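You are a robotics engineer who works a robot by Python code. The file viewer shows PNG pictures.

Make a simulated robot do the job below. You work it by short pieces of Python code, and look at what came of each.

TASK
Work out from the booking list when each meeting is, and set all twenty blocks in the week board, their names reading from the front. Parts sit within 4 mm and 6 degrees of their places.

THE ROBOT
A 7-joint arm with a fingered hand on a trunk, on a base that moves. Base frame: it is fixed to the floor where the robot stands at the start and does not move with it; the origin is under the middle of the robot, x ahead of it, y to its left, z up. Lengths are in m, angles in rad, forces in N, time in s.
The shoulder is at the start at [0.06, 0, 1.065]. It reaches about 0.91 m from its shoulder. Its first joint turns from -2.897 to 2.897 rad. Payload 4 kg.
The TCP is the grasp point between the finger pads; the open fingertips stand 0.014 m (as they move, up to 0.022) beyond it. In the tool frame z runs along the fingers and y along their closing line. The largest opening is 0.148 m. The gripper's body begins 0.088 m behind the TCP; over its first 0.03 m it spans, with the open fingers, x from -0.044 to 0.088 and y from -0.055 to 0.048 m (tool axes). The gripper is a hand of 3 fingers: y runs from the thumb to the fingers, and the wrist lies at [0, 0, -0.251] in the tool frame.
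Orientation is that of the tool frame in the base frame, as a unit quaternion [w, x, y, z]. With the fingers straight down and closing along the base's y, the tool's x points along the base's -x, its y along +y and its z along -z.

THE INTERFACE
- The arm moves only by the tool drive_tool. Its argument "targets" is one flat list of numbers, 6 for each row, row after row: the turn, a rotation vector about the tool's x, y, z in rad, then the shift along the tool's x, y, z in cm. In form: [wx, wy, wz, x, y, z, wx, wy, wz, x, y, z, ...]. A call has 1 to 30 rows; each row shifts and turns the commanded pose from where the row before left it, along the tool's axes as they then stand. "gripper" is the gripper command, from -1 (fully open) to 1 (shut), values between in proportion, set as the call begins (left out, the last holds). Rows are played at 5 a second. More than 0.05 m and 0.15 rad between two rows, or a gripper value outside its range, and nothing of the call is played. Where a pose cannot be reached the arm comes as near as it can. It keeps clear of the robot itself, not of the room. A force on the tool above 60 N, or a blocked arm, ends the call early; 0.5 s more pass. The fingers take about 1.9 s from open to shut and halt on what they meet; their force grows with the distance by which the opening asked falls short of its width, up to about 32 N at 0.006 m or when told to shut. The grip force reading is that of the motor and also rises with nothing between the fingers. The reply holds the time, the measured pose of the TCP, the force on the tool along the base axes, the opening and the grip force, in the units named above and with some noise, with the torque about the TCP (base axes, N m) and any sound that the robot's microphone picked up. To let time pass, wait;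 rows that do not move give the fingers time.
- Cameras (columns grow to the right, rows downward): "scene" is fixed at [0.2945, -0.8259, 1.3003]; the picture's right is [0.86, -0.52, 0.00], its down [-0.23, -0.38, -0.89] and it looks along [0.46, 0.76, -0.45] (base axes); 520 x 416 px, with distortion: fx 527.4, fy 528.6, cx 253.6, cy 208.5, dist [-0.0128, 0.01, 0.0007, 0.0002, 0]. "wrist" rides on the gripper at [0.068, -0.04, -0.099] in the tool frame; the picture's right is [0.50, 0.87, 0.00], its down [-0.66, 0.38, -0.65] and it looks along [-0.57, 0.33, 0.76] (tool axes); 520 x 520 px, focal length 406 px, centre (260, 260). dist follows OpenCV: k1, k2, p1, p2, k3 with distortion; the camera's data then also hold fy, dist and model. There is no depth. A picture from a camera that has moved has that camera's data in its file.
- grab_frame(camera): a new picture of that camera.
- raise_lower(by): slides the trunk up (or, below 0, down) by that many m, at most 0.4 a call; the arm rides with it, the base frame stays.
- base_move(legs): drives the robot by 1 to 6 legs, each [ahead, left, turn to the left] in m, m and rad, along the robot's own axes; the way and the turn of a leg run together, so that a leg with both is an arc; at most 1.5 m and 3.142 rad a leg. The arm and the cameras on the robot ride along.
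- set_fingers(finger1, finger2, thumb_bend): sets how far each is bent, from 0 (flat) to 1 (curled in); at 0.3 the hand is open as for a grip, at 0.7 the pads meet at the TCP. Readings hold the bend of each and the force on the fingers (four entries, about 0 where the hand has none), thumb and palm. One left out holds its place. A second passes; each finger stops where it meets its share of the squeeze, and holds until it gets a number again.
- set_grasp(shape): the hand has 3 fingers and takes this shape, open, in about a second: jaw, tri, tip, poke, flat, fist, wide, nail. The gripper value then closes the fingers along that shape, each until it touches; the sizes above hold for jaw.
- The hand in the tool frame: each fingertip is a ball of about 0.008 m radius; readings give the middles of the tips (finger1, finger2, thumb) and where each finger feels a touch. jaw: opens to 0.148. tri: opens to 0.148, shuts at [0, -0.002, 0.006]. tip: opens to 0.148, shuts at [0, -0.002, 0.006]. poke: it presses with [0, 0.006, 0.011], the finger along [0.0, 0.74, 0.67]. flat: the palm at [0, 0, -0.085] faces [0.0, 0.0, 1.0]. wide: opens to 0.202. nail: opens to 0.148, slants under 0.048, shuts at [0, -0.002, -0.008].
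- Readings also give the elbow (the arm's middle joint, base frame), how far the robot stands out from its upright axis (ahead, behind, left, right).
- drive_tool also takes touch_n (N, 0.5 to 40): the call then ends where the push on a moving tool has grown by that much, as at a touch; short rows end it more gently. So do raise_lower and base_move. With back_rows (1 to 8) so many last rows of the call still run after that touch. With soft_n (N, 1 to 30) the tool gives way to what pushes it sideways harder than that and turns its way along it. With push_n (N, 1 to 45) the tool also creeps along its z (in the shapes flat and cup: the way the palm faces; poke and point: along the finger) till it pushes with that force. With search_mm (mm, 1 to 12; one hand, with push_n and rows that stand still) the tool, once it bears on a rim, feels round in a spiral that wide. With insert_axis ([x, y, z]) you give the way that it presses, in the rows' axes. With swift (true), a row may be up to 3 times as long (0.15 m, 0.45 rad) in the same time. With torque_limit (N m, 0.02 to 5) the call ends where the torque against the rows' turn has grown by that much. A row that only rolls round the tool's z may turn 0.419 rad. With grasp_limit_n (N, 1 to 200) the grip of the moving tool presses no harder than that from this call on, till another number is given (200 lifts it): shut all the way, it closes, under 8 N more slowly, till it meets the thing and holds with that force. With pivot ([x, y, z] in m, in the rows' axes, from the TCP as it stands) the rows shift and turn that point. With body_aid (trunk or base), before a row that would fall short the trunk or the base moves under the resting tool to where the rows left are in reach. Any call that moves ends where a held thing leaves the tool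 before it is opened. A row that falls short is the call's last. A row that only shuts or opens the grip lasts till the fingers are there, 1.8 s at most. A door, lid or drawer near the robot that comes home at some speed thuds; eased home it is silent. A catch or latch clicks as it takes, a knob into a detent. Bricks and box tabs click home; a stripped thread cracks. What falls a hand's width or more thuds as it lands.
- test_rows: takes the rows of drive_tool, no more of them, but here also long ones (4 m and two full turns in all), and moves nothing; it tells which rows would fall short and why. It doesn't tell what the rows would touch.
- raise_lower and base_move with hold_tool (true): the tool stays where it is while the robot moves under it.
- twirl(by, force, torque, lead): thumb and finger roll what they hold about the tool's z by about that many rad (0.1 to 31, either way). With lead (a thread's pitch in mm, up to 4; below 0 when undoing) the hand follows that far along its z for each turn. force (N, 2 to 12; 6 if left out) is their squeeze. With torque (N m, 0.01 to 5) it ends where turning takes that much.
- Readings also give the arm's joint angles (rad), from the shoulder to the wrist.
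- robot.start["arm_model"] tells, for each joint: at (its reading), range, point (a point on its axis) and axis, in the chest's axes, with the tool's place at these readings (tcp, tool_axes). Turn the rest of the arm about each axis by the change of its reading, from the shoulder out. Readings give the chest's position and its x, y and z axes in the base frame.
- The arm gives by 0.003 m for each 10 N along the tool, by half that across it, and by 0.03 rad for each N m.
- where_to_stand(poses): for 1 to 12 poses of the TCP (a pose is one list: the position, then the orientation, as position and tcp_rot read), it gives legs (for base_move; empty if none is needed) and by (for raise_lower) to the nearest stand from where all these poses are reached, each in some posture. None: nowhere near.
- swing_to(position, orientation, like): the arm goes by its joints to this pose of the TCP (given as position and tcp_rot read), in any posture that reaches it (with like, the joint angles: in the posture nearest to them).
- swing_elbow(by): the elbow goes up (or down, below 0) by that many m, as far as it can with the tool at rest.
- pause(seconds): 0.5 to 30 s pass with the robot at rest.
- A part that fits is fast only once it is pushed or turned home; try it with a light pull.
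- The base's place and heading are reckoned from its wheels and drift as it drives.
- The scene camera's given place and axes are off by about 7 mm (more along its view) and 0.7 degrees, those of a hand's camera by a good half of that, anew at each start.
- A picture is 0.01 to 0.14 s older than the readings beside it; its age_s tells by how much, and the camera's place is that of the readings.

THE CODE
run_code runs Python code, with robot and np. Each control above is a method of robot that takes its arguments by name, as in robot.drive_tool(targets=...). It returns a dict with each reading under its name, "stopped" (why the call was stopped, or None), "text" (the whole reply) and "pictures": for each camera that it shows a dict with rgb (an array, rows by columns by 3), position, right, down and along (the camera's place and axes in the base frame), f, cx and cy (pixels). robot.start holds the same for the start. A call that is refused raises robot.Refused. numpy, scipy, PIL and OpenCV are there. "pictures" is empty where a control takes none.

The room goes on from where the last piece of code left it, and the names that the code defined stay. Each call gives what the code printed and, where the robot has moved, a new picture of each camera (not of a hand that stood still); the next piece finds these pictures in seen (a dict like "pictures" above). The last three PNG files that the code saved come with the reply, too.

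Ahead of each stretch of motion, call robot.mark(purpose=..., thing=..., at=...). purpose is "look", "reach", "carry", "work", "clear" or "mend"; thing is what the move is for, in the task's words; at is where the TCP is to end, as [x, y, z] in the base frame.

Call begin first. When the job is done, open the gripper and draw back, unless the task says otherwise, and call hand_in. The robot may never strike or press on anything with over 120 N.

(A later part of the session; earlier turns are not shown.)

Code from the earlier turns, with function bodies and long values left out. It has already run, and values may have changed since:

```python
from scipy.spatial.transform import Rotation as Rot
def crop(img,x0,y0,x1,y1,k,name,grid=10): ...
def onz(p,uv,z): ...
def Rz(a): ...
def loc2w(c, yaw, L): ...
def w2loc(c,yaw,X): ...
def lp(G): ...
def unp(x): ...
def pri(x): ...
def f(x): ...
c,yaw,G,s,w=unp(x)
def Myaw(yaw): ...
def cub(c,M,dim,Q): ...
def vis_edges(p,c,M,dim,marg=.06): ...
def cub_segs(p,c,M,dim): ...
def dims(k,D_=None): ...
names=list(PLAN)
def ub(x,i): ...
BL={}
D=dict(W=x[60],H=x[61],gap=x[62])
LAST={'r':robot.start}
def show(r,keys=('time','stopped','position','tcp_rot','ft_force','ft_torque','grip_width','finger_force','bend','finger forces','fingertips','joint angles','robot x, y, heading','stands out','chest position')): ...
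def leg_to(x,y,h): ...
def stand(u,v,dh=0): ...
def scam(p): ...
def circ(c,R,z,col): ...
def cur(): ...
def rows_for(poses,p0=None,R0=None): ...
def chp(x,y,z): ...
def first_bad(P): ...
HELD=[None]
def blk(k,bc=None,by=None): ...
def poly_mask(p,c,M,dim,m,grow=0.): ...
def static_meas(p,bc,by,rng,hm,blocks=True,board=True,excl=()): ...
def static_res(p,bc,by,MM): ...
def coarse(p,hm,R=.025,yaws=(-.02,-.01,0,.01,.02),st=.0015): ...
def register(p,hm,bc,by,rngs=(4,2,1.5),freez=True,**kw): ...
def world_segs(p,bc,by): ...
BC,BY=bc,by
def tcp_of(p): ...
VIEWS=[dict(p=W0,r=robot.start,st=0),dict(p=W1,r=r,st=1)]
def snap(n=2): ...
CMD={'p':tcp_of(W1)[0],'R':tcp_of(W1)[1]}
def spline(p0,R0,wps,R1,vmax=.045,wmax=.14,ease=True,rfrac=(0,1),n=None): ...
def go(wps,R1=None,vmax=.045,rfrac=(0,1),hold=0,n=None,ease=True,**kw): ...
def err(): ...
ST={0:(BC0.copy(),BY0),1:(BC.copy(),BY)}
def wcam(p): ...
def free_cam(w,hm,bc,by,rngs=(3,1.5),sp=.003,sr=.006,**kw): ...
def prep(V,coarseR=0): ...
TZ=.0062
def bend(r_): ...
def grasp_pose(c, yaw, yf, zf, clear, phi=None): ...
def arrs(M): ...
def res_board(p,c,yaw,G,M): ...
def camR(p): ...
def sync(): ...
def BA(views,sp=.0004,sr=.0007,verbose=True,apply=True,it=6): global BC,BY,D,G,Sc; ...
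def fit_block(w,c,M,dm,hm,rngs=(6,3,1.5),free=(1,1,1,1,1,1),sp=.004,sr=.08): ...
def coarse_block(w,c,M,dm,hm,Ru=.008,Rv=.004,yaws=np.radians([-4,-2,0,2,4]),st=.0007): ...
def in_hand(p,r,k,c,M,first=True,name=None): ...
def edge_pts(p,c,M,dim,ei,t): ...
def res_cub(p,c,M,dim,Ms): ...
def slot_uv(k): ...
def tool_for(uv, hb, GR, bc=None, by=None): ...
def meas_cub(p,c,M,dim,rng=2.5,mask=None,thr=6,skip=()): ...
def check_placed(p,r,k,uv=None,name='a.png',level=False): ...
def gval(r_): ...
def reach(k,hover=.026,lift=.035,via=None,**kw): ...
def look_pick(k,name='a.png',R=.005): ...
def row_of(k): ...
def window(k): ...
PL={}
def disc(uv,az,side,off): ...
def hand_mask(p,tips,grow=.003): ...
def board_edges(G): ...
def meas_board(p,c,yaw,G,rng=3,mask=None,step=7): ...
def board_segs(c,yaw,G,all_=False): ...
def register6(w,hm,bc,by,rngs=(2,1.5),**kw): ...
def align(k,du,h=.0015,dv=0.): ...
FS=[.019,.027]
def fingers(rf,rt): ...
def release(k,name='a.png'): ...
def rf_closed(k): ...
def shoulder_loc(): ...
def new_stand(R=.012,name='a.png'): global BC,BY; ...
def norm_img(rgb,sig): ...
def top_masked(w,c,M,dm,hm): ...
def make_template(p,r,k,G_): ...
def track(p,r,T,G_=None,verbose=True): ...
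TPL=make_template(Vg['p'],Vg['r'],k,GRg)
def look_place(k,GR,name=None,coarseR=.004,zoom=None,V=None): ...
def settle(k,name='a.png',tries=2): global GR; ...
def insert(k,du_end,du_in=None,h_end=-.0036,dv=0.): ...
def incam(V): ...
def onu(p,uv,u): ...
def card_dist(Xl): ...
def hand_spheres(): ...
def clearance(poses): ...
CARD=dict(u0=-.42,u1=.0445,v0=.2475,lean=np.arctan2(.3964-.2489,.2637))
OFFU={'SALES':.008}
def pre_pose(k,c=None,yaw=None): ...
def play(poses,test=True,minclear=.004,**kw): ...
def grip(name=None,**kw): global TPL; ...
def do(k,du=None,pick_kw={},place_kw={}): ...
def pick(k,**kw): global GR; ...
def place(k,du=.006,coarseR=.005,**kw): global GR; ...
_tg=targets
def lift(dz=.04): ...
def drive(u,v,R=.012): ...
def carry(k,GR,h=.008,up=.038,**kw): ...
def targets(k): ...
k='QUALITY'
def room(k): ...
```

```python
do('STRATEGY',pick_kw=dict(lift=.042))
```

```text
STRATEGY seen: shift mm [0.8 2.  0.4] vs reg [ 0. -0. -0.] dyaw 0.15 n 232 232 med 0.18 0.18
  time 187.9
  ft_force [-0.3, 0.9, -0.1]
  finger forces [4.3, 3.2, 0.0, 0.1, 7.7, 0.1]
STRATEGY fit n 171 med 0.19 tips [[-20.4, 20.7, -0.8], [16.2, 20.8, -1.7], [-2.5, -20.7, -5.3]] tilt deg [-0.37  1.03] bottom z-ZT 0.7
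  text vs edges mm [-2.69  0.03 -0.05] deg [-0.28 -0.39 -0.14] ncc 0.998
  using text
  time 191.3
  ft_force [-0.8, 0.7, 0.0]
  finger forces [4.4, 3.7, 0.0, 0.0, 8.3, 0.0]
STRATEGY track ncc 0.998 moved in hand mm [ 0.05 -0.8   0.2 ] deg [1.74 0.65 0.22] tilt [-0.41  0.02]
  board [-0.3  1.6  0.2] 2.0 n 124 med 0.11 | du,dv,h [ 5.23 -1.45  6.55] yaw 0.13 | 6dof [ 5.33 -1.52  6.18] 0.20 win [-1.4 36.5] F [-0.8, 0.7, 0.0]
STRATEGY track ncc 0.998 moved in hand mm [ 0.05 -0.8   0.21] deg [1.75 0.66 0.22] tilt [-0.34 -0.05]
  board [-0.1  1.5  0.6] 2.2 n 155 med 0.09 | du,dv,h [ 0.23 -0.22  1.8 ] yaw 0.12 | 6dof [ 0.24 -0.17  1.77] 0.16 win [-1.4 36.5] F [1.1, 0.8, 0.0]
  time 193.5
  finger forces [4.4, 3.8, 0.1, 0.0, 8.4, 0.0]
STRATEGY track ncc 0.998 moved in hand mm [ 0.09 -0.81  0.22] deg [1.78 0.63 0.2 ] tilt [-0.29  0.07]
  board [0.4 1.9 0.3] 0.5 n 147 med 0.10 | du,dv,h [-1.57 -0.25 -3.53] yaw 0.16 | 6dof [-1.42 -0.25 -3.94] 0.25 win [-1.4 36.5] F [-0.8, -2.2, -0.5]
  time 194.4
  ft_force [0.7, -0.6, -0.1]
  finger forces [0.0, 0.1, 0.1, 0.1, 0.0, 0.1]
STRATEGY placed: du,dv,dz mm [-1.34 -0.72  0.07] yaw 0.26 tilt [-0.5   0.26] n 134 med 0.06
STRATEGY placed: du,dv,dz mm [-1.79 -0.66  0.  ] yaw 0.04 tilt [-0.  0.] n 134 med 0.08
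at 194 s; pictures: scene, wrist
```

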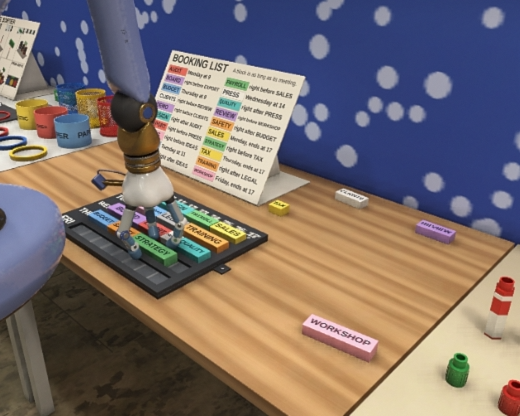

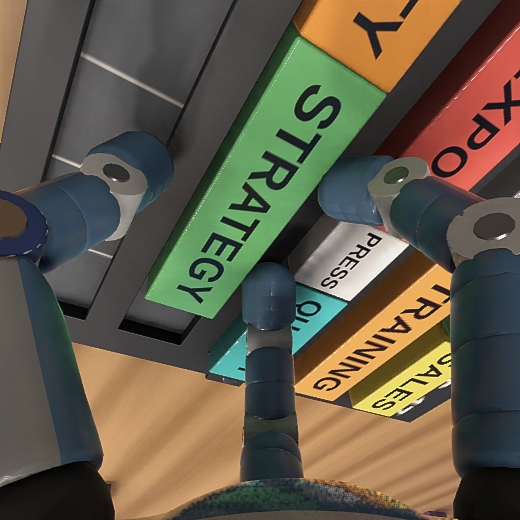

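```python
k='TAX'; sync(); p0=CMD['p'].copy(); FS0=list(FS)
for off in (0,.002):
    OFFU['TAX']=off; pg,Rg=pre_pose(k)
    for hov in (.026,.04):
        ph=pg+[0,0,hov]; zc=max(p0[2]+.042,ph[2]+.012); FS[:]=FS0
        c1=clearance(spline(p0,CMD['R'],[[p0[0],p0[1],zc],[ph[0],ph[1],zc],ph],Rg)); FS[:]=[.0135,.046]
        S=hand_spheres(); c2=[(card_dist(w2loc(BC,BY,S[:,:3]@Rg.T+pg+[0,0,z]))-S[:,3]) for z in(0,.01,.02)]
        print(off,hov,c1,[(round(1e3*d.min(),1),d.argmin()) for d in c2])
FS[:]=FS0
```

```text
0 0.026 (np.float64(-0.006980032127923634), 7) [(np.float64(-0.8), np.int64(7)), (np.float64(-1.0), np.int64(7)), (np.float64(-0.4), np.int64(7))]
0 0.04 (np.float64(-0.002162466545719253), 6) [(np.float64(-0.8), np.int64(7)), (np.float64(-1.0), np.int64(7)), (np.float64(-0.4), np.int64(7))]
0.002 0.026 (np.float64(-0.005429931186217638), 7) [(np.float64(1.2), np.int64(7)), (np.float64(1.0), np.int64(7)), (np.float64(1.5), np.int64(7))]
0.002 0.04 (np.float64(-0.0005451441098018005), 6) [(np.float64(1.2), np.int64(7)), (np.float64(1.0), np.int64(7)), (np.float64(1.5), np.int64(7))]
at 194 s; pictures: none, as the robot has not moved
```

```python
LEAN={'TAX':np.radians(9)}; OFFU['TAX']=.002
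_pp2=pre_pose
def pre_pose(k,c=None,yaw=None):
    p_,R_=_pp2(k,c,yaw)
    if k in LEAN:
        if c is None: c=blk(k)[0]; yaw=BY+BL[k][2]
        Q=Rot.from_rotvec(LEAN[k]*np.array([np.cos(yaw),np.sin(yaw),0])).as_matrix(); piv=p_+R_@[0,0,TZ]
        p_,R_=piv+Q@(p_-piv)-[0,0,.0004],Q@R_
    return p_,R_
pg,Rg=pre_pose(k); Mb=Myaw(BY); print('tool z in board axes',Mb.T@Rg[:,2])
ph=pg+Mb@[.016,-.002,.026]; zc=p0[2]+.042; wps=[[p0[0],p0[1],zc],[*(ph+Mb@[.008,-.01,0])[:2],zc],ph]
c1=clearance(spline(p0,CMD['R'],wps,Rg,rfrac=(.1,.8))); FS[:]=[.0135,.046]; S=hand_spheres()
c2=[round(1e3*(card_dist(w2loc(BC,BY,S[:,:3]@Rg.T+pg+[0,0,z]))-S[:,3]).min(),1) for z in(0,.01,.02)]; FS[:]=FS0; print(c1,c2)
if c1[0]>.01 and min(c2)>7:
    robot.mark(purpose='reach',thing='TAX block',at=pg.tolist()); sync(); r=go(wps,Rg,rfrac=(.1,.8)); fingers(.0135,.046); look_pick(k); show(LAST['r'],('ft_force','joint angles'))
```

```text
tool z in board axes [-0.1584  0.1177 -0.9803]
(np.float64(0.019410526295747202), 7) [np.float64(9.6), np.float64(9.6), np.float64(10.3)]
TAX seen: shift mm [-0.3  2.4  0.4] vs reg [-0.   0.   0.1] dyaw -0.78 n 355 229 med 0.25 0.12
  ft_force [-0.1, -0.2, 0.2]
  joint angles [0.286, 1.208, 0.208, 0.916, -0.021, 0.941, -0.227]
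at 198 s; pictures: scene, wrist, a.png
```

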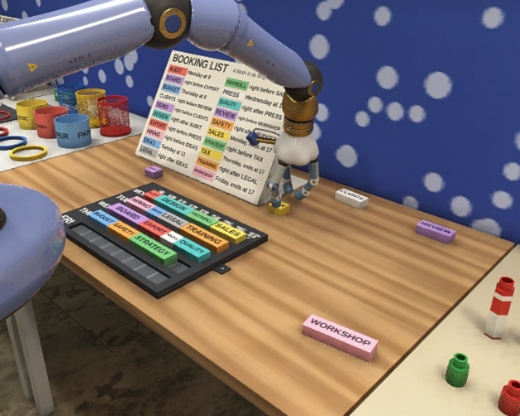

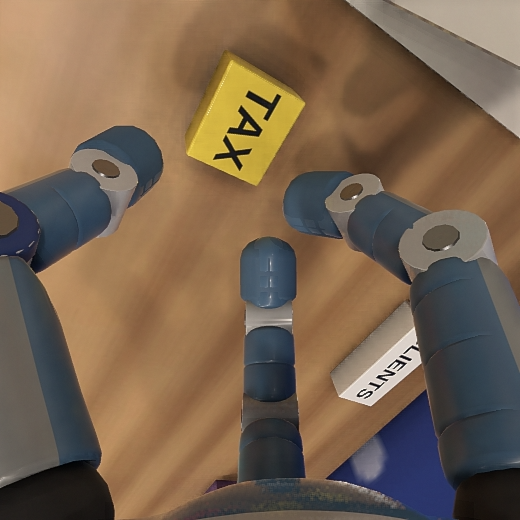

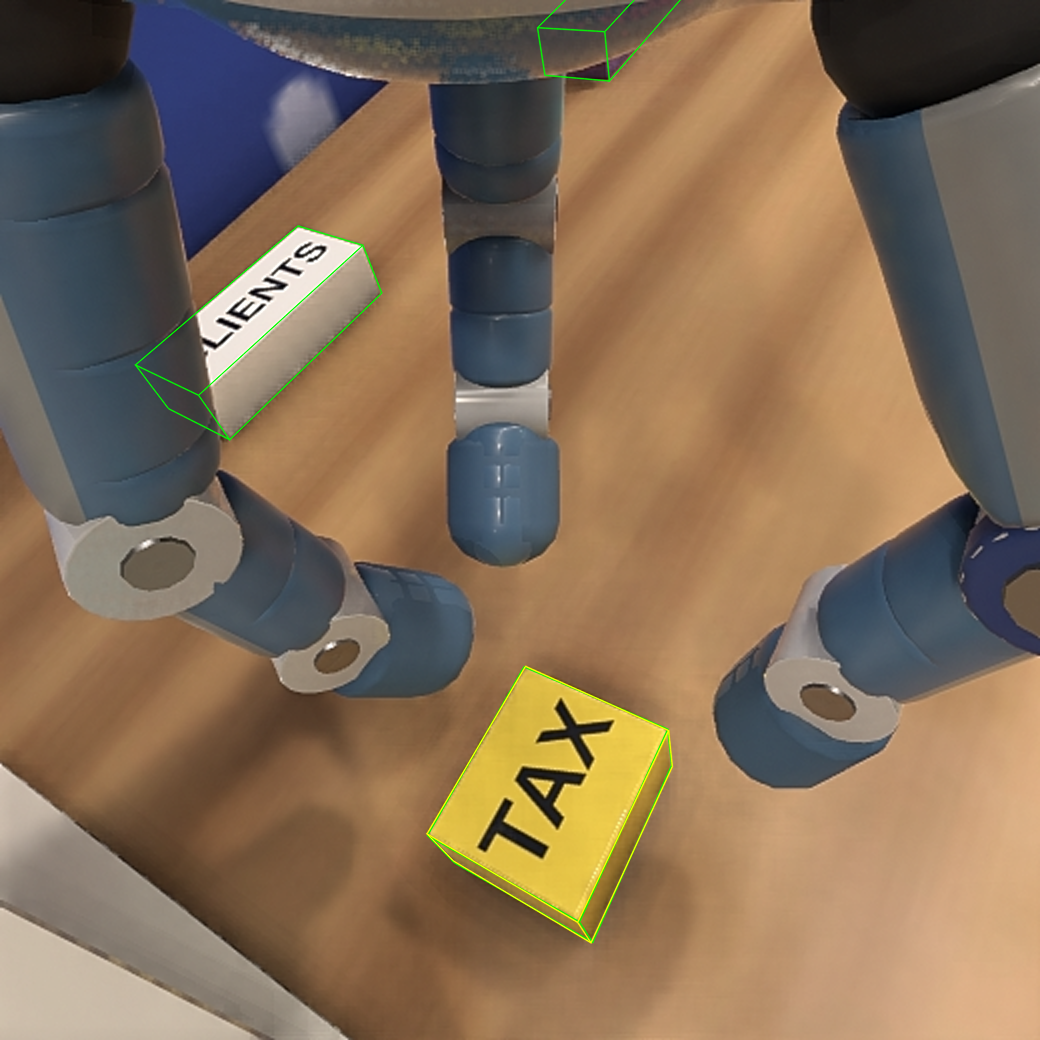

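```python
GR=grip(); print(targets(k),window(k))
```

```text
time 201.2
  ft_force [0.4, 0.0, 0.4]
  finger forces [3.8, 3.9, 0.0, 0.1, 7.4, 0.0]
TAX fit n 134 med 0.10 tips [[-9.4, 20.5, 1.5], [15.2, 21.0, -1.3], [1.9, -20.6, -6.0]] tilt deg [0.61 0.5 ] bottom z-ZT 0.4
  text vs edges mm [ 0.06  0.02 -0.11] deg [-0.56 -0.01 -0.17] ncc 0.998
(np.float64(-0.0010064410218879952), -0.0005, True) (np.float64(-0.0024690006153299388), np.float64(0.0004561185715539484))
at 201 s; pictures: scene, wrist
```

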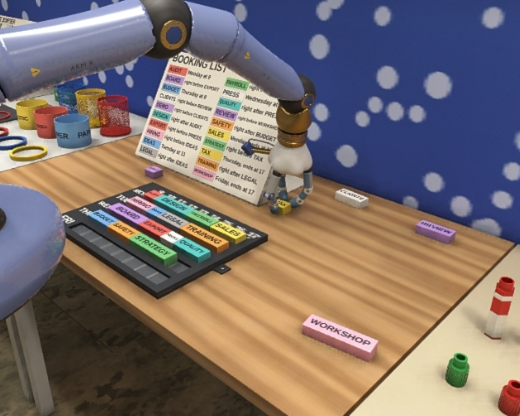

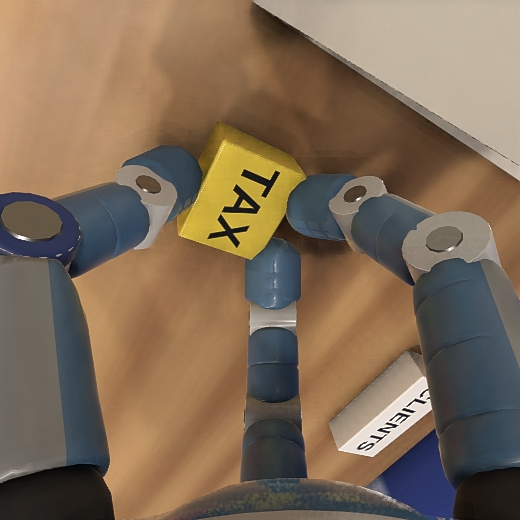

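```python
place(k,du=.003)
```

```text
time 204.0
  ft_force [-0.1, 0.6, 0.6]
  finger forces [3.6, 4.4, 0.0, 0.0, 7.9, 0.0]
TAX track ncc 0.999 moved in hand mm [-0.36 -0.85 -0.19] deg [ 1.62 -3.15 -0.04] tilt [ 3.18 -0.34]
  board [-1.1  0.7  1.7] 6.4 n 94 med 0.28 | du,dv,h [ 4.77 -0.36  7.95] yaw -0.46 | 6dof [ 4.85 -0.3   7.78] -0.48 win [-2.5  0.5] F [-0.1, 0.6, 0.6]
TAX track ncc 0.999 moved in hand mm [-0.32 -0.82 -0.3 ] deg [ 1.72 -3.38 -0.12] tilt [0.5  0.06]
  board [-1.   0.5  0.9] 4.1 n 93 med 0.14 | du,dv,h [-0.7   0.66  1.7 ] yaw 0.15 | 6dof [-0.65  0.47  1.54] 0.11 win [-2.5  0.5] F [-0.2, -0.7, -0.1]
  time 206.1
  finger forces [3.8, 4.5, 0.1, 0.1, 8.1, 0.0]
TAX track ncc 0.999 moved in hand mm [-0.34 -0.8  -0.21] deg [ 1.8  -3.31 -0.14] tilt [0.42 0.16]
  board [-1.   2.1  0.8] 2.4 n 92 med 0.10 | du,dv,h [-1.17 -0.05 -2.45] yaw 0.15 | 6dof [-1.16 -0.23 -2.47] 0.13 win [-2.5  0.5] F [0.5, 0.0, -1.4]
  time 207.0
  ft_force [-0.7, 0.5, 0.1]
  finger forces [0.1, 0.1, 0.0, 0.0, 0.1, 0.0]
TAX placed: du,dv,dz mm [0.14 0.11 0.39] yaw -1.29 tilt [0.22 0.77] n 132 med 0.06
TAX placed: du,dv,dz mm [0.3  0.24 0.  ] yaw -1.28 tilt [0. 0.] n 133 med 0.18
at 207 s; pictures: scene, wrist
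```

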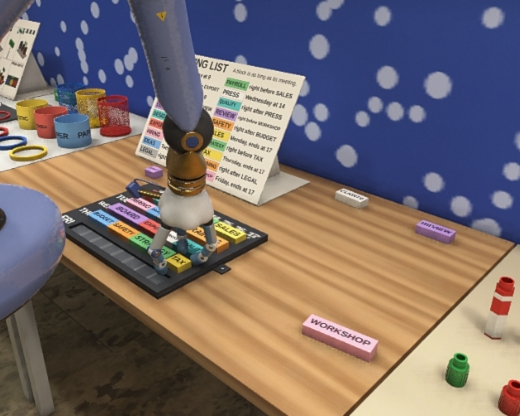

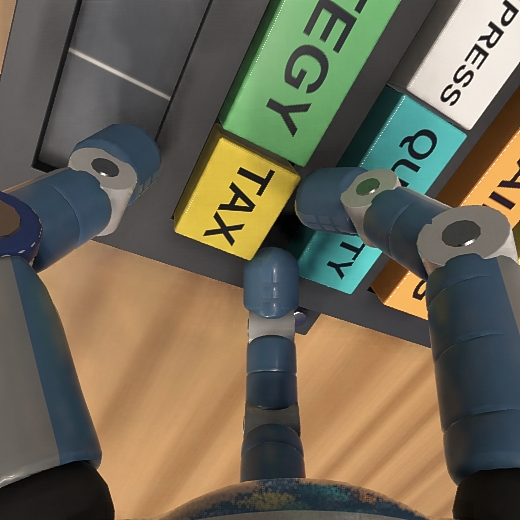

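```python
do('DEMO',pick_kw=dict(lift=.044))
```

```text
DEMO seen: shift mm [0.3 1.  1. ] vs reg [ 0. -0. -0.] dyaw 0.22 n 198 198 med 0.11 0.10
  time 213.8
  ft_force [-0.7, 0.1, 0.4]
  finger forces [3.8, 3.8, 0.0, 0.0, 7.4, 0.1]
DEMO fit n 126 med 0.13 tips [[-13.4, 20.9, 0.9], [11.0, 20.9, 0.7], [-1.6, -20.4, -3.9]] tilt deg [-1.08 -0.01] bottom z-ZT 0.3
  text vs edges mm [ 0.14 -0.   -0.11] deg [-0.    0.08 -0.25] ncc 0.997
  time 216.6
  ft_force [0.0, 0.3, -0.4]
  finger forces [4.0, 4.0, 0.0, 0.1, 8.0, 0.0]
DEMO track ncc 0.997 moved in hand mm [-0.23 -0.49  0.11] deg [ 1.65 -0.24 -0.13] tilt [ 0.56 -0.13]
  board [-0.5  1.1 -0.1] 0.3 n 182 med 0.14 | du,dv,h [ 3.21 -1.43  9.99] yaw -0.19 | 6dof [ 3.24 -1.44  9.87] -0.19 win [ -0.5 252.5] F [0.0, 0.3, -0.4]
DEMO track ncc 0.997 moved in hand mm [-0.22 -0.48  0.09] deg [ 1.67 -0.26 -0.14] tilt [-0.06  0.04]
  board [0.3 1.5 0.5] 1.0 n 165 med 0.12 | du,dv,h [0.57 0.16 1.  ] yaw -0.22 | 6dof [0.55 0.15 1.01] -0.22 win [ -0.5 252.5] F [-0.8, -0.3, -0.5]
  time 219.0
  finger forces [4.1, 4.2, 0.0, 0.0, 8.3, 0.1]
DEMO track ncc 0.997 moved in hand mm [-0.22 -0.48  0.09] deg [ 1.68 -0.25 -0.13] tilt [-0.13  0.02]
  board [-0.5  1.4  0.6] -1.1 n 164 med 0.10 | du,dv,h [ 0.24  0.16 -3.46] yaw -0.19 | 6dof [ 0.23  0.16 -3.52] -0.20 win [ -0.5 252.5] F [0.4, -0.4, 0.3]
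  time 220.2
  ft_force [0.1, -0.5, 0.0]
  finger forces [0.0, 0.0, 0.1, 0.0, 0.1, 0.1]
DEMO placed: du,dv,dz mm [ 0.34 -0.69  0.26] yaw 0.25 tilt [0.57 0.33] n 126 med 0.09
DEMO placed: du,dv,dz mm [ 0.64 -0.59  0.  ] yaw 0.27 tilt [0. 0.] n 127 med 0.16
at 220 s; pictures: scene, wrist
```

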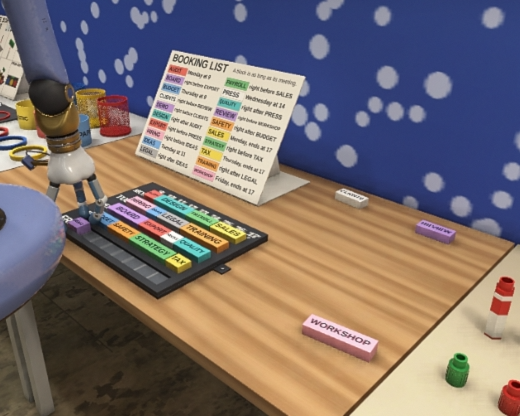

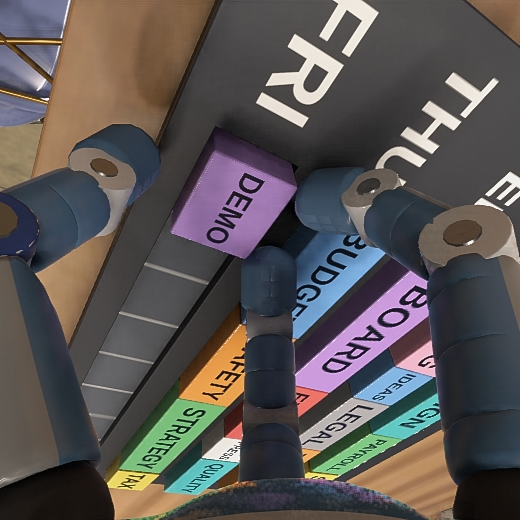

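```python
Vs=[V for V in VIEWS if np.linalg.norm(w2loc(*ST[V['st']],tcp_of(V['p'])[0])[0][:2]-[.118,.34])<.02]
q=incam(Vs[0]); f2=lambda X,Y:(519-(X/2-.5),519-(Y/2-.5))
print([onz(q,f2(*a),0)[0] for a in((145,472),(445,259),(760,42))])
print('base seen at',[onz(incam(VIEWS[-1]),uv,z-BC[2])[0] for uv in((50,60),(45,120),(0,95)) for z in(.25,.45)])
crop(VIEWS[-1]['p']['rgb'],0,0,110,170,4,'a.png')
```

```text
[array([0.1194, 0.4847, 0.    ]), array([0.2577, 0.4854, 0.    ]), array([0.5222, 0.482 , 0.    ])]
base seen at [array([ 0.1108, -0.2542, -0.5305]), array([ 0.018 , -0.2179, -0.3305]), array([ 0.2105, -0.2432, -0.5305]), array([ 0.0878, -0.2102, -0.3305]), array([ 0.1999, -0.3105, -0.5305]), array([ 0.0803, -0.2573, -0.3305])]
at 220 s; pictures: a.png
```

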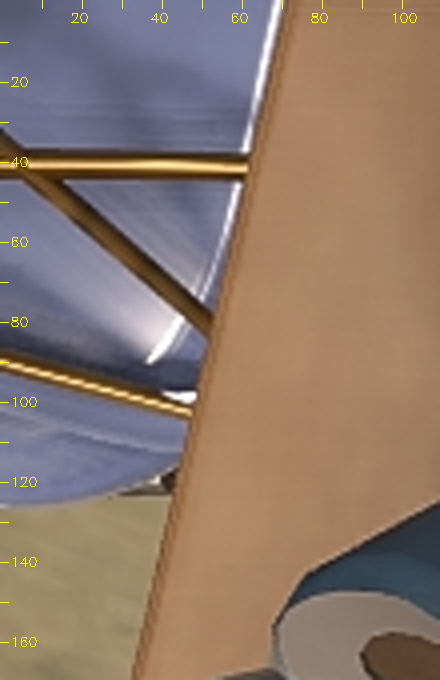

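```python
def card_dist(Xl):
    a=np.array([0,CARD['v0'],0]); e=np.array([0,np.sin(CARD['lean']),np.cos(CARD['lean'])]); n=np.array([0,e[2],-e[1]])
    s=(Xl-a)@e; t=(Xl-a)@n; du=np.maximum(0,np.maximum(Xl[:,0]-CARD['u1'],CARD['u0']-Xl[:,0]))
    d1=np.sqrt(du**2+np.maximum(0,np.maximum(-s,s-.31))**2+np.maximum(0,np.maximum(-t,t-.004))**2)
    d2=np.where(t>0,np.hypot(np.maximum(0,Xl[:,0]-CARD['u1']+.02),np.maximum(0,Xl[:,2]-.27)),1)
    return np.minimum(np.minimum(d1,d2),.482-Xl[:,1])
lift(); k='CLIENTS'; robot.mark(purpose='reach',thing=k+' block',at=pre_pose(k)[0].tolist()); r=drive(.085,-.235)
if not r['stopped']:
    z=tcp_of(LAST['p'])[0][2]-BC[2]
    pick(k,lift=0,via=[loc2w(BC,BY,[.165,.23,z])[0]]); show(LAST['r'],('joint angles',))
```

```text
time 223.0
  stopped None
  robot x, y, heading [0.3323, -0.1076, 0.266]
  stands out [0.385, 0.309, 0.323, 0.302]
stand shift mm [-2.5  0.5  0.8] mrad -2.2 950 0.27
shoulder (array([ 0.0889, -0.2369]), np.float64(-0.002375215116276641))
CLIENTS seen: shift mm [-1.4  0.3 -0.4] vs reg [-0.1  0.   0.2] dyaw 0.15 n 303 264 med 0.13 0.12
  time 228.7
  ft_force [-0.2, -0.1, 0.1]
  finger forces [3.5, 3.0, 0.0, 0.0, 6.5, 0.0]
CLIENTS fit n 219 med 0.10 tips [[-17.2, 21.2, 1.0], [17.5, 21.4, 0.7], [0.6, -21.4, -4.2]] tilt deg [ 0.48 -0.55] bottom z-ZT 1.3
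  text vs edges mm [ 0.01  0.07 -0.09] deg [-0.31 -0.11 -0.09] ncc 0.998
  joint angles [0.171, 1.316, 0.082, 0.754, -0.089, 0.948, -0.044]
at 229 s; pictures: scene, wrist
```

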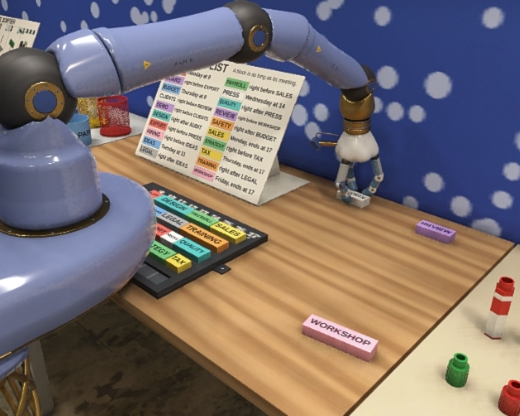

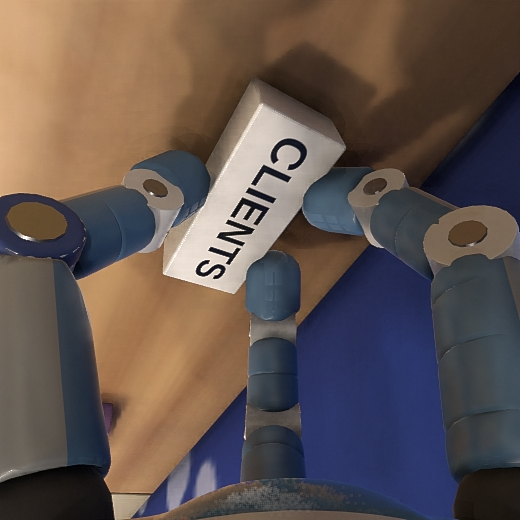

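```python
def bring(k,via,end):
    robot.mark(purpose='carry',thing=k+' block',at=tool_for(slot_uv(k),-.004,GR)[0].tolist())
    sync(); p0=CMD['p']; ph,Rh=tool_for(end,.046,GR); z=ph[2]-BC[2]
    r=go([[p0[0],p0[1],ph[2]]]+[loc2w(BC,BY,[*v,z])[0] for v in via]+[ph],Rh,rfrac=(.1,.9)); show(r,('time','finger forces')); return r
r=bring(k,[(.165,.22)],[-.02,.09])
if not r['stopped']:
    r=drive(.10,-.355)
    if not r['stopped']: place(k,du=.005,lift=False)
```

```text
time 232.0
  finger forces [3.9, 3.7, 0.0, 0.0, 7.5, 0.0]
  time 233.4
  stopped None
  robot x, y, heading [0.2248, -0.1471, 0.266]
  stands out [0.432, 0.33, 0.323, 0.292]
stand shift mm [ 1.6 -0.3  1.5] mrad -0.9 728 0.19
shoulder (array([ 0.0981, -0.3524]), np.float64(-0.0015047398245435772))
  time 234.7
  ft_force [-0.7, -0.3, -0.6]
  finger forces [3.8, 3.6, 0.0, 0.1, 7.6, 0.0]
CLIENTS track ncc 0.997 moved in hand mm [ 0.12 -0.14 -1.29] deg [-1.32  0.86 -0.39] tilt [-0.68 -3.18]
  board [ 1.4 -1.  -0.5] 0.4 n 141 med 0.09 | du,dv,h [5.17 0.21 5.15] yaw -0.39 | 6dof [5.73 0.3  4.81] -0.36 win [ -0.  180.5] F [-0.7, -0.3, -0.6]
CLIENTS track ncc 0.998 moved in hand mm [ 0.09 -0.15 -1.28] deg [-1.32  0.92 -0.37] tilt [-0.39 -0.03]
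  board [ 1.8 -1.4  0.8] 0.9 n 182 med 0.10 | du,dv,h [1.33 0.06 2.15] yaw 0.01 | 6dof [1.72 0.03 1.81] 0.08 win [ -0.  180.5] F [0.1, -0.6, -0.4]
  time 237.2
  finger forces [4.1, 3.9, 0.1, 0.0, 7.1, 0.0]
CLIENTS track ncc 0.996 moved in hand mm [ 0.12 -0.05 -1.36] deg [-1.08  0.8  -0.34] tilt [-0.31  0.31]
  board [ 0.5 -0.2  0.5] -2.5 n 194 med 0.11 | du,dv,h [-0.65 -0.59 -3.97] yaw 0.08 | 6dof [-0.46 -0.64 -4.19] 0.13 win [ -0.  180.5] F [-0.2, 1.0, 0.2]
  time 238.4
  ft_force [0.5, -0.2, 0.2]
  finger forces [0.2, 0.1, 0.0, 0.1, 0.1, 0.0]
CLIENTS placed: du,dv,dz mm [-0.98 -1.05  0.66] yaw 0.32 tilt [-0.49  0.34] n 131 med 0.05
CLIENTS placed: du,dv,dz mm [-0.62 -0.71  0.  ] yaw 0.13 tilt [0. 0.] n 129 med 0.22
at 238 s; pictures: scene, wrist
```

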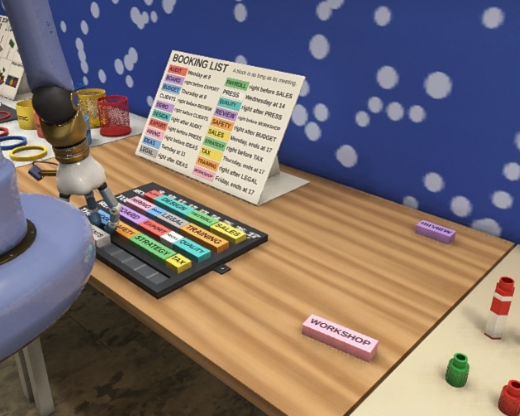

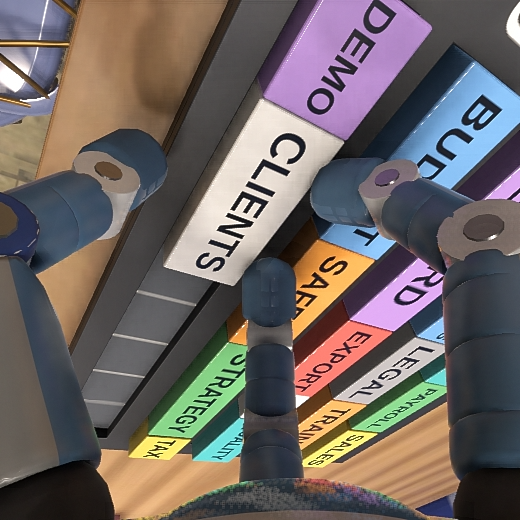

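```python
DZ={'REVIEW':-.0008,'WORKSHOP':-.0003}
_pp3=pre_pose
def pre_pose(k,c=None,yaw=None):
    p_,R_=_pp3(k,c,yaw); return p_+[0,0,DZ.get(k,0)],R_
lift(); k='REVIEW'; robot.mark(purpose='reach',thing=k+' block',at=pre_pose(k)[0].tolist()); r=drive(.115,-.198)
if not r['stopped']:
    pick(k,lift=0); show(LAST['r'],('joint angles',))
```

```text
time 241.5
  stopped None
  robot x, y, heading [0.376, -0.1239, 0.273]
  stands out [0.364, 0.315, 0.323, 0.29]
stand shift mm [-2.7  0.3  1. ] mrad 0.5 759 0.21
shoulder (array([ 0.1162, -0.198 ]), np.float64(0.00501639226216849))
REVIEW seen: shift mm [2.5 1.5 0.6] vs reg [-0.1  0.   0.3] dyaw 0.77 n 271 270 med 0.11 0.18
  time 248.1
  ft_force [-0.5, -0.2, -1.0]
  finger forces [2.1, 2.3, 0.1, 0.0, 4.5, 0.0]
REVIEW fit n 211 med 0.09 tips [[-17.6, 21.4, -0.5], [17.8, 21.2, -1.5], [-0.6, -20.9, -6.6]] tilt deg [0.03 0.42] bottom z-ZT -0.1
  text vs edges mm [ 0.12  0.08 -0.34] deg [-0.21  0.01 -0.04] ncc 0.999
  joint angles [0.506, 1.349, 0.187, 0.698, -0.147, 0.993, -0.419]
at 248 s; pictures: scene, wrist
```

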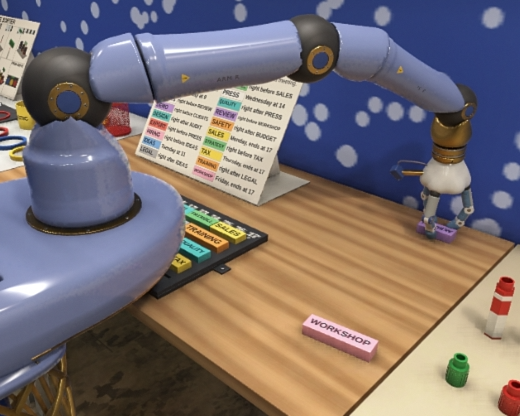

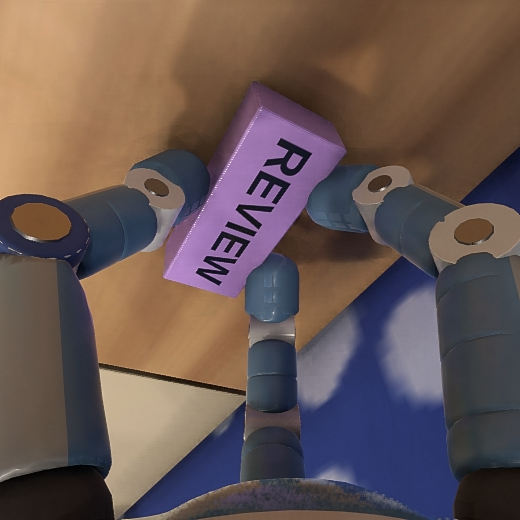

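```python
r=bring(k,[],[.03,.135])
if not r['stopped']:
    r=drive(.115,-.395)
    if not r['stopped']: place(k,du=.005,lift=False)
```

```text
time 251.4
  finger forces [3.8, 4.2, 0.0, 0.0, 7.9, 0.1]
  time 253.1
  stopped None
  robot x, y, heading [0.1852, -0.1739, 0.268]
  stands out [0.443, 0.325, 0.323, 0.286]
stand shift mm [3.7 1.6 1.8] mrad -1.2 675 0.24
shoulder (array([ 0.1152, -0.399 ]), np.float64(0.0012003575644242703))
  time 254.0
  ft_force [-0.1, -0.2, -0.3]
  finger forces [3.8, 4.2, 0.1, 0.0, 8.0, 0.1]
REVIEW track ncc 0.998 moved in hand mm [-0.51  0.48  0.32] deg [ 0.75 -1.87 -0.21] tilt [ 2.08 -0.87]
  board [ 0.3 -1.2  1.3] -0.5 n 116 med 0.11 | du,dv,h [5.21 0.67 7.04] yaw -0.15 | 6dof [5.51 0.73 6.85] -0.14 win [ -1.3 108.5] F [-0.1, -0.2, -0.3]
REVIEW track ncc 0.999 moved in hand mm [-0.49  0.49  0.29] deg [ 0.79 -1.89 -0.22] tilt [-0.17  0.05]
  board [-0.5 -0.5  1.5] 0.0 n 127 med 0.12 | du,dv,h [-0.04 -1.    1.5 ] yaw -0.12 | 6dof [ 0.11 -0.99  1.47] -0.10 win [ -1.3 108.5] F [0.2, -0.4, 0.0]
REVIEW track ncc 0.999 moved in hand mm [-0.49  0.49  0.29] deg [ 0.79 -1.89 -0.22] tilt [-0.16  0.03]
  board [-0.5 -0.9  1.2] -0.7 n 126 med 0.12 | du,dv,h [-0.09  0.63  1.22] yaw -0.16 | 6dof [0.05 0.63 1.21] -0.13 win [ -1.3 108.5] F [-0.6, 0.5, 0.4]
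STOPPED: stopped in row 5: the force on the tool changed by as much as was asked; the commanded pose now lies on the row's line, as far along as the tool got
  time 257.7
  finger forces [3.2, 5.0, 0.1, 0.1, 9.0, 0.1]
REVIEW track ncc 0.999 moved in hand mm [-0.59  0.83  0.57] deg [ 1.   -1.61 -0.07] tilt [-0.47  0.23]
  board [ 1.1 -1.2  0.7] 0.7 n 131 med 0.12 | du,dv,h [-1.51 -0.53 -3.01] yaw 0.06 | 6dof [-1.24 -0.48 -3.16] 0.08 win [ -1.3 108.5] F [-0.4, 0.1, 0.2]
  time 259.0
  ft_force [1.0, 0.3, 0.8]
  finger forces [0.0, 0.0, 0.0, 0.1, 0.1, 0.1]
REVIEW placed: du,dv,dz mm [-1.42 -0.75  0.11] yaw 0.35 tilt [-0.38  0.3 ] n 123 med 0.07
REVIEW placed: du,dv,dz mm [-1.54 -0.68  0.  ] yaw 0.18 tilt [-0.  0.] n 123 med 0.13
at 259 s; pictures: scene, wrist
```

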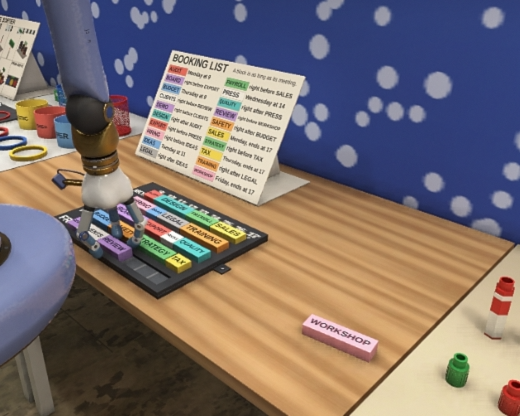

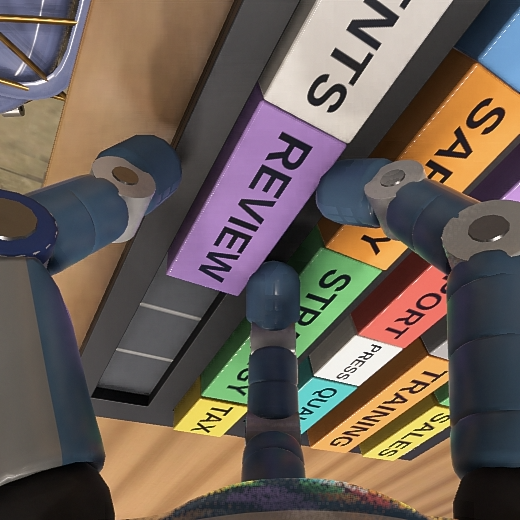

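```python
print(LAST['r']['position'], HELD, FS)
print(targets('WORKSHOP'))
```

```text
[0.5152, 0.0354, 0.8125] [None] [0.026000000000000002, 0.042]
(np.float64(-0.0008804063286682873), -0.0005, True)
at 259 s; pictures: none, as the robot has not moved
```

```python
ok=do('WORKSHOP',du=.004,pick_kw=dict(lift=.042)); print(ok)
```

```text
WORKSHOP seen: shift mm [-0.1  1.   0.3] vs reg [ 0.  0. -0.] dyaw 0.13 n 235 235 med 0.13 0.13
  time 265.2
  ft_force [-0.5, -0.5, -0.4]
  finger forces [2.9, 2.4, 0.0, 0.1, 5.5, 0.1]
WORKSHOP fit n 230 med 0.13 tips [[-18.0, 21.0, -0.8], [18.6, 21.3, -0.6], [-0.1, -20.7, -5.4]] tilt deg [-0.18  1.48] bottom z-ZT 0.4
  text vs edges mm [-0.02  0.06 -0.12] deg [-0.21 -0.1  -0.02] ncc 0.998
  time 268.3
  ft_force [-0.4, 0.5, -1.1]
  finger forces [4.3, 4.2, 0.0, 0.1, 8.6, 0.0]
WORKSHOP track ncc 0.997 moved in hand mm [-0.1  -0.63 -0.2 ] deg [ 1.31  0.17 -0.11] tilt [-0.18 -0.01]
  board [-1.1 -0.2  1.3] 2.7 n 41 med 0.13 | du,dv,h [5.47 0.5  4.61] yaw -0.17 | 6dof [5.07 0.44 4.96] -0.15 win [-2.2  0.5] F [-0.4, 0.5, -1.1]
measurement doubtful
False
at 268 s; pictures: scene, wrist
```

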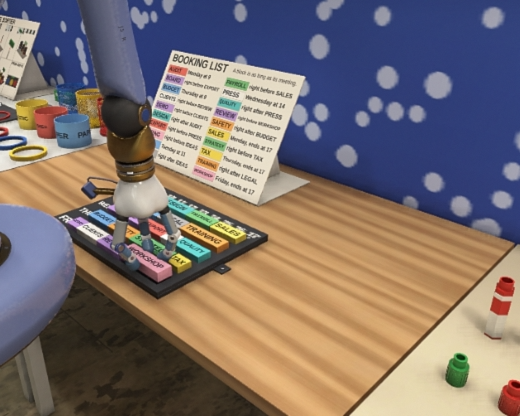

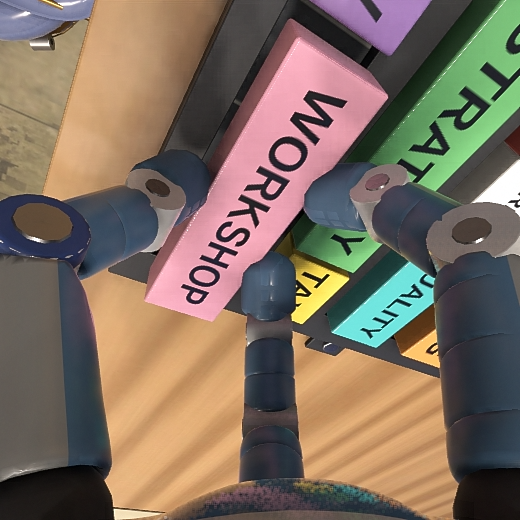

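```python
k='WORKSHOP'
GR=look_place(k,GR,name='a.png')
```

```text
WORKSHOP track ncc 0.997 moved in hand mm [-0.1  -0.63 -0.2 ] deg [ 1.31  0.17 -0.11] tilt [-0.18 -0.01]
  board [-0.6 -1.1  0.3] 2.8 n 39 med 0.09 | du,dv,h [4.4  0.28 5.61] yaw -0.17 | 6dof [4.79 0.38 5.2 ] -0.15 win [-2.2  0.5] F [-0.4, 0.5, -1.1]
at 268 s; pictures: a.png
```

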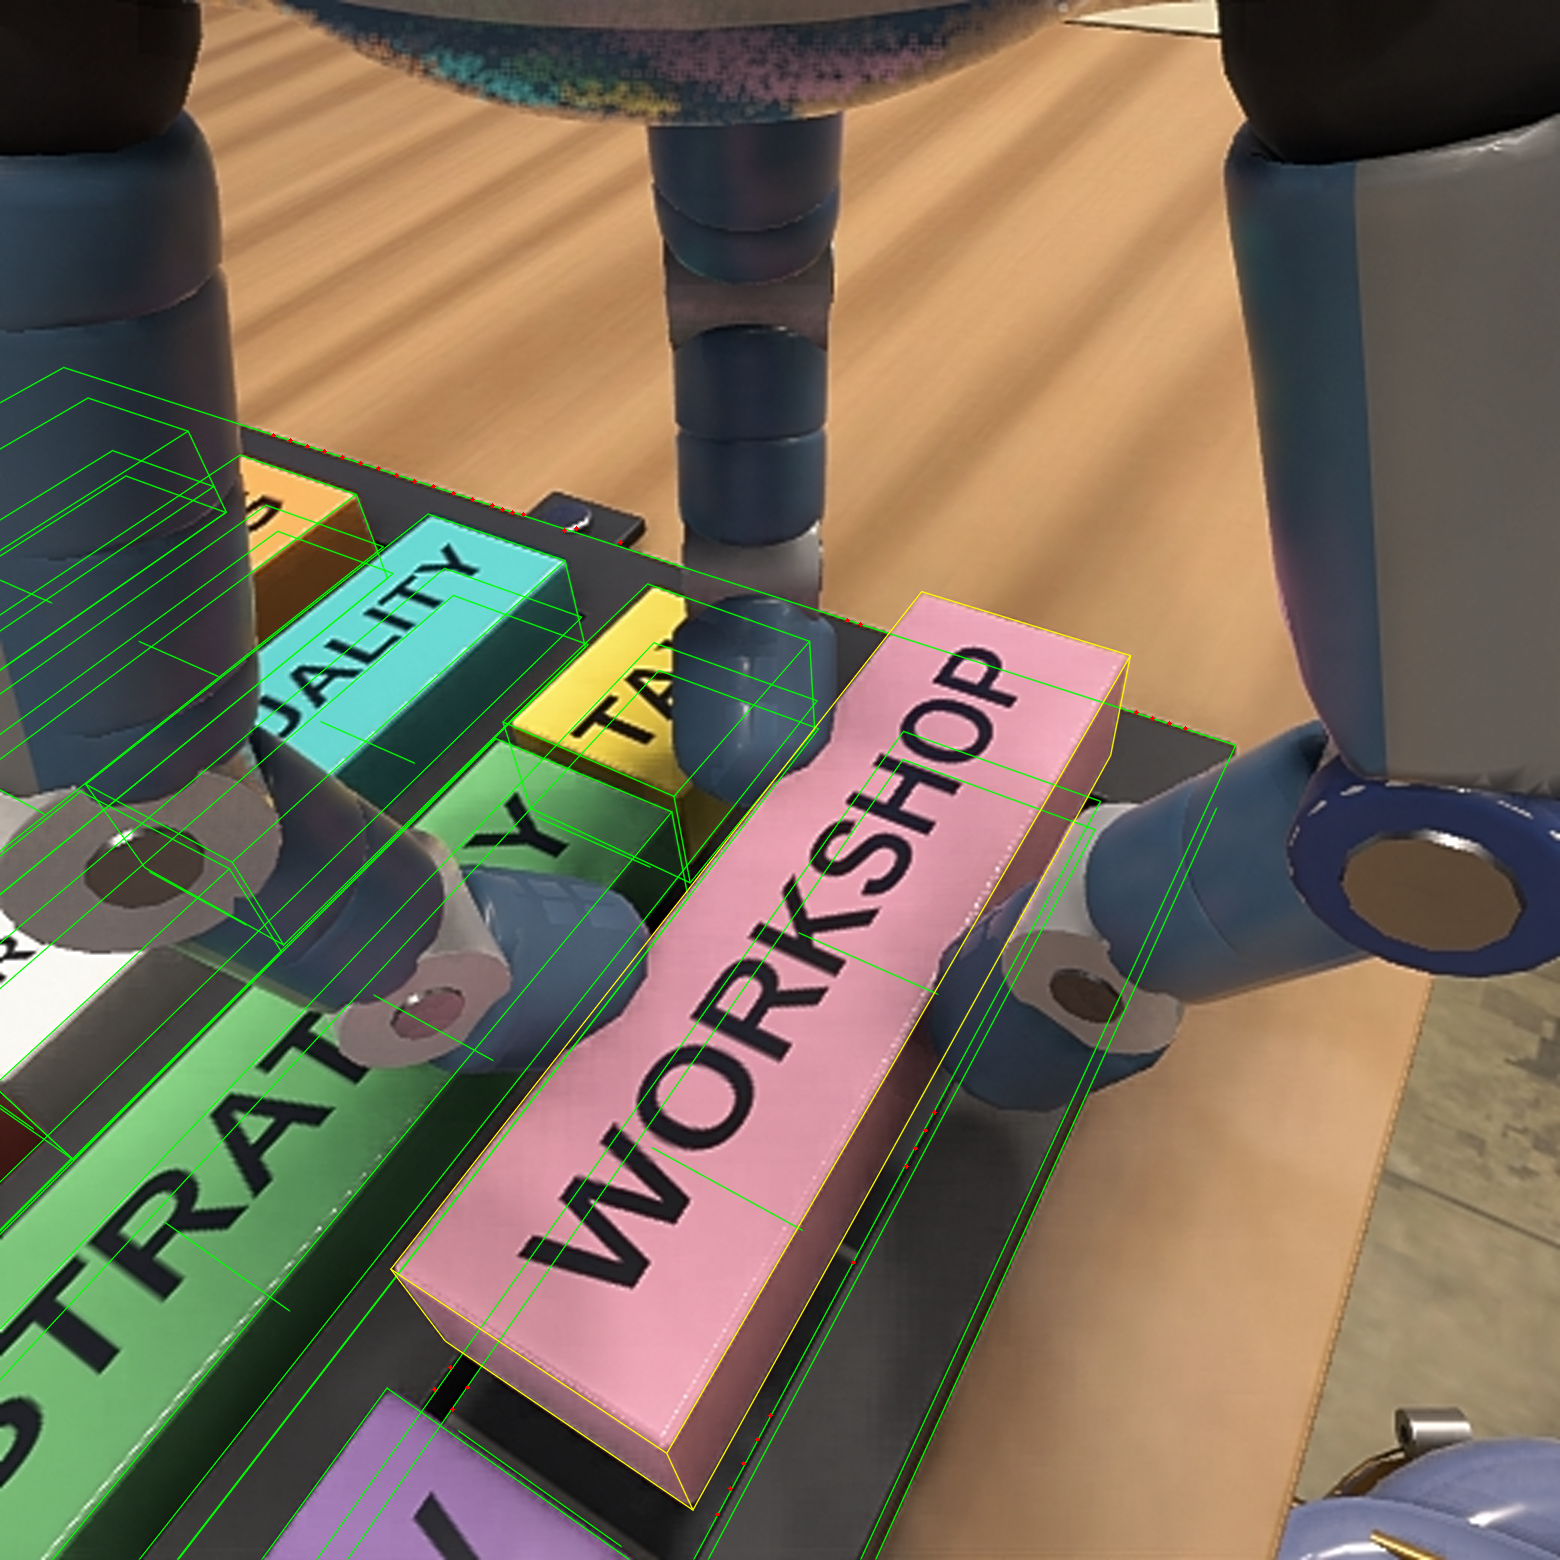

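```python
for i in range(3):
    p=snap(); r=LAST['r']; pt,Rt=tcp_of(p); w=wcam(p)
    GR2,ncc=track(p,r,TPL,GR); c,M=pt+Rt@GR2[0],Rt@GR2[1]
    hm=hand_mask(w,r['fingertips'],.001); poly_mask(w,c,M,dims(k),hm,grow=5)
    bc,by,MM,e=register(w,hm,PL['bc'],PL['by'],rngs=(3,2,1.5),blocks=True)
    l=w2loc(bc,by,c-M[:,2]*D['H'])[0]; Ml=Myaw(by).T@M; d=l-[*slot_uv(k),G['zt']]; yw=np.arctan2(Ml[1,0],Ml[0,0])
    print((1e3*(bc-BC)).round(1),1e3*(by-BY),len(e),np.median(abs(e)),(1e3*d).round(2),np.degrees(yw),{a:len(b) for a,b in MM.items()})
```

```text
WORKSHOP track ncc 0.997 moved in hand mm [-0.1  -0.63 -0.2 ] deg [ 1.3   0.17 -0.11] tilt [-0.18 -0.02]
[-0.3 -1.5 -0. ] 0.19340699303016518 360 0.14079005531290772 [4.19 0.33 5.94] -0.021910663062704238 {'board': 40, 'TRAINING': 30, 'PRESS': 18, 'QUALITY': 92, 'STRATEGY': 82, 'TAX': 49, 'REVIEW': 49}
WORKSHOP track ncc 0.997 moved in hand mm [-0.1  -0.63 -0.2 ] deg [ 1.31  0.17 -0.11] tilt [-0.18 -0.01]
[-0.3 -1.5 -0. ] 0.1974573189782447 361 0.14198943274422254 [4.2  0.33 5.94] -0.021669634041189628 {'board': 41, 'TRAINING': 30, 'PRESS': 18, 'QUALITY': 92, 'STRATEGY': 82, 'TAX': 49, 'REVIEW': 49}
WORKSHOP track ncc 0.998 moved in hand mm [-0.1  -0.63 -0.2 ] deg [ 1.28  0.17 -0.11] tilt [-0.18 -0.04]
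[-0.3 -1.5 -0. ] 0.16723568129362043 360 0.13902471523765922 [4.2  0.33 5.94] -0.021546865642740047 {'board': 40, 'TRAINING': 30, 'PRESS': 18, 'QUALITY': 92, 'STRATEGY': 82, 'TAX': 49, 'REVIEW': 49}
at 268 s; pictures: none, as the robot has not moved
```

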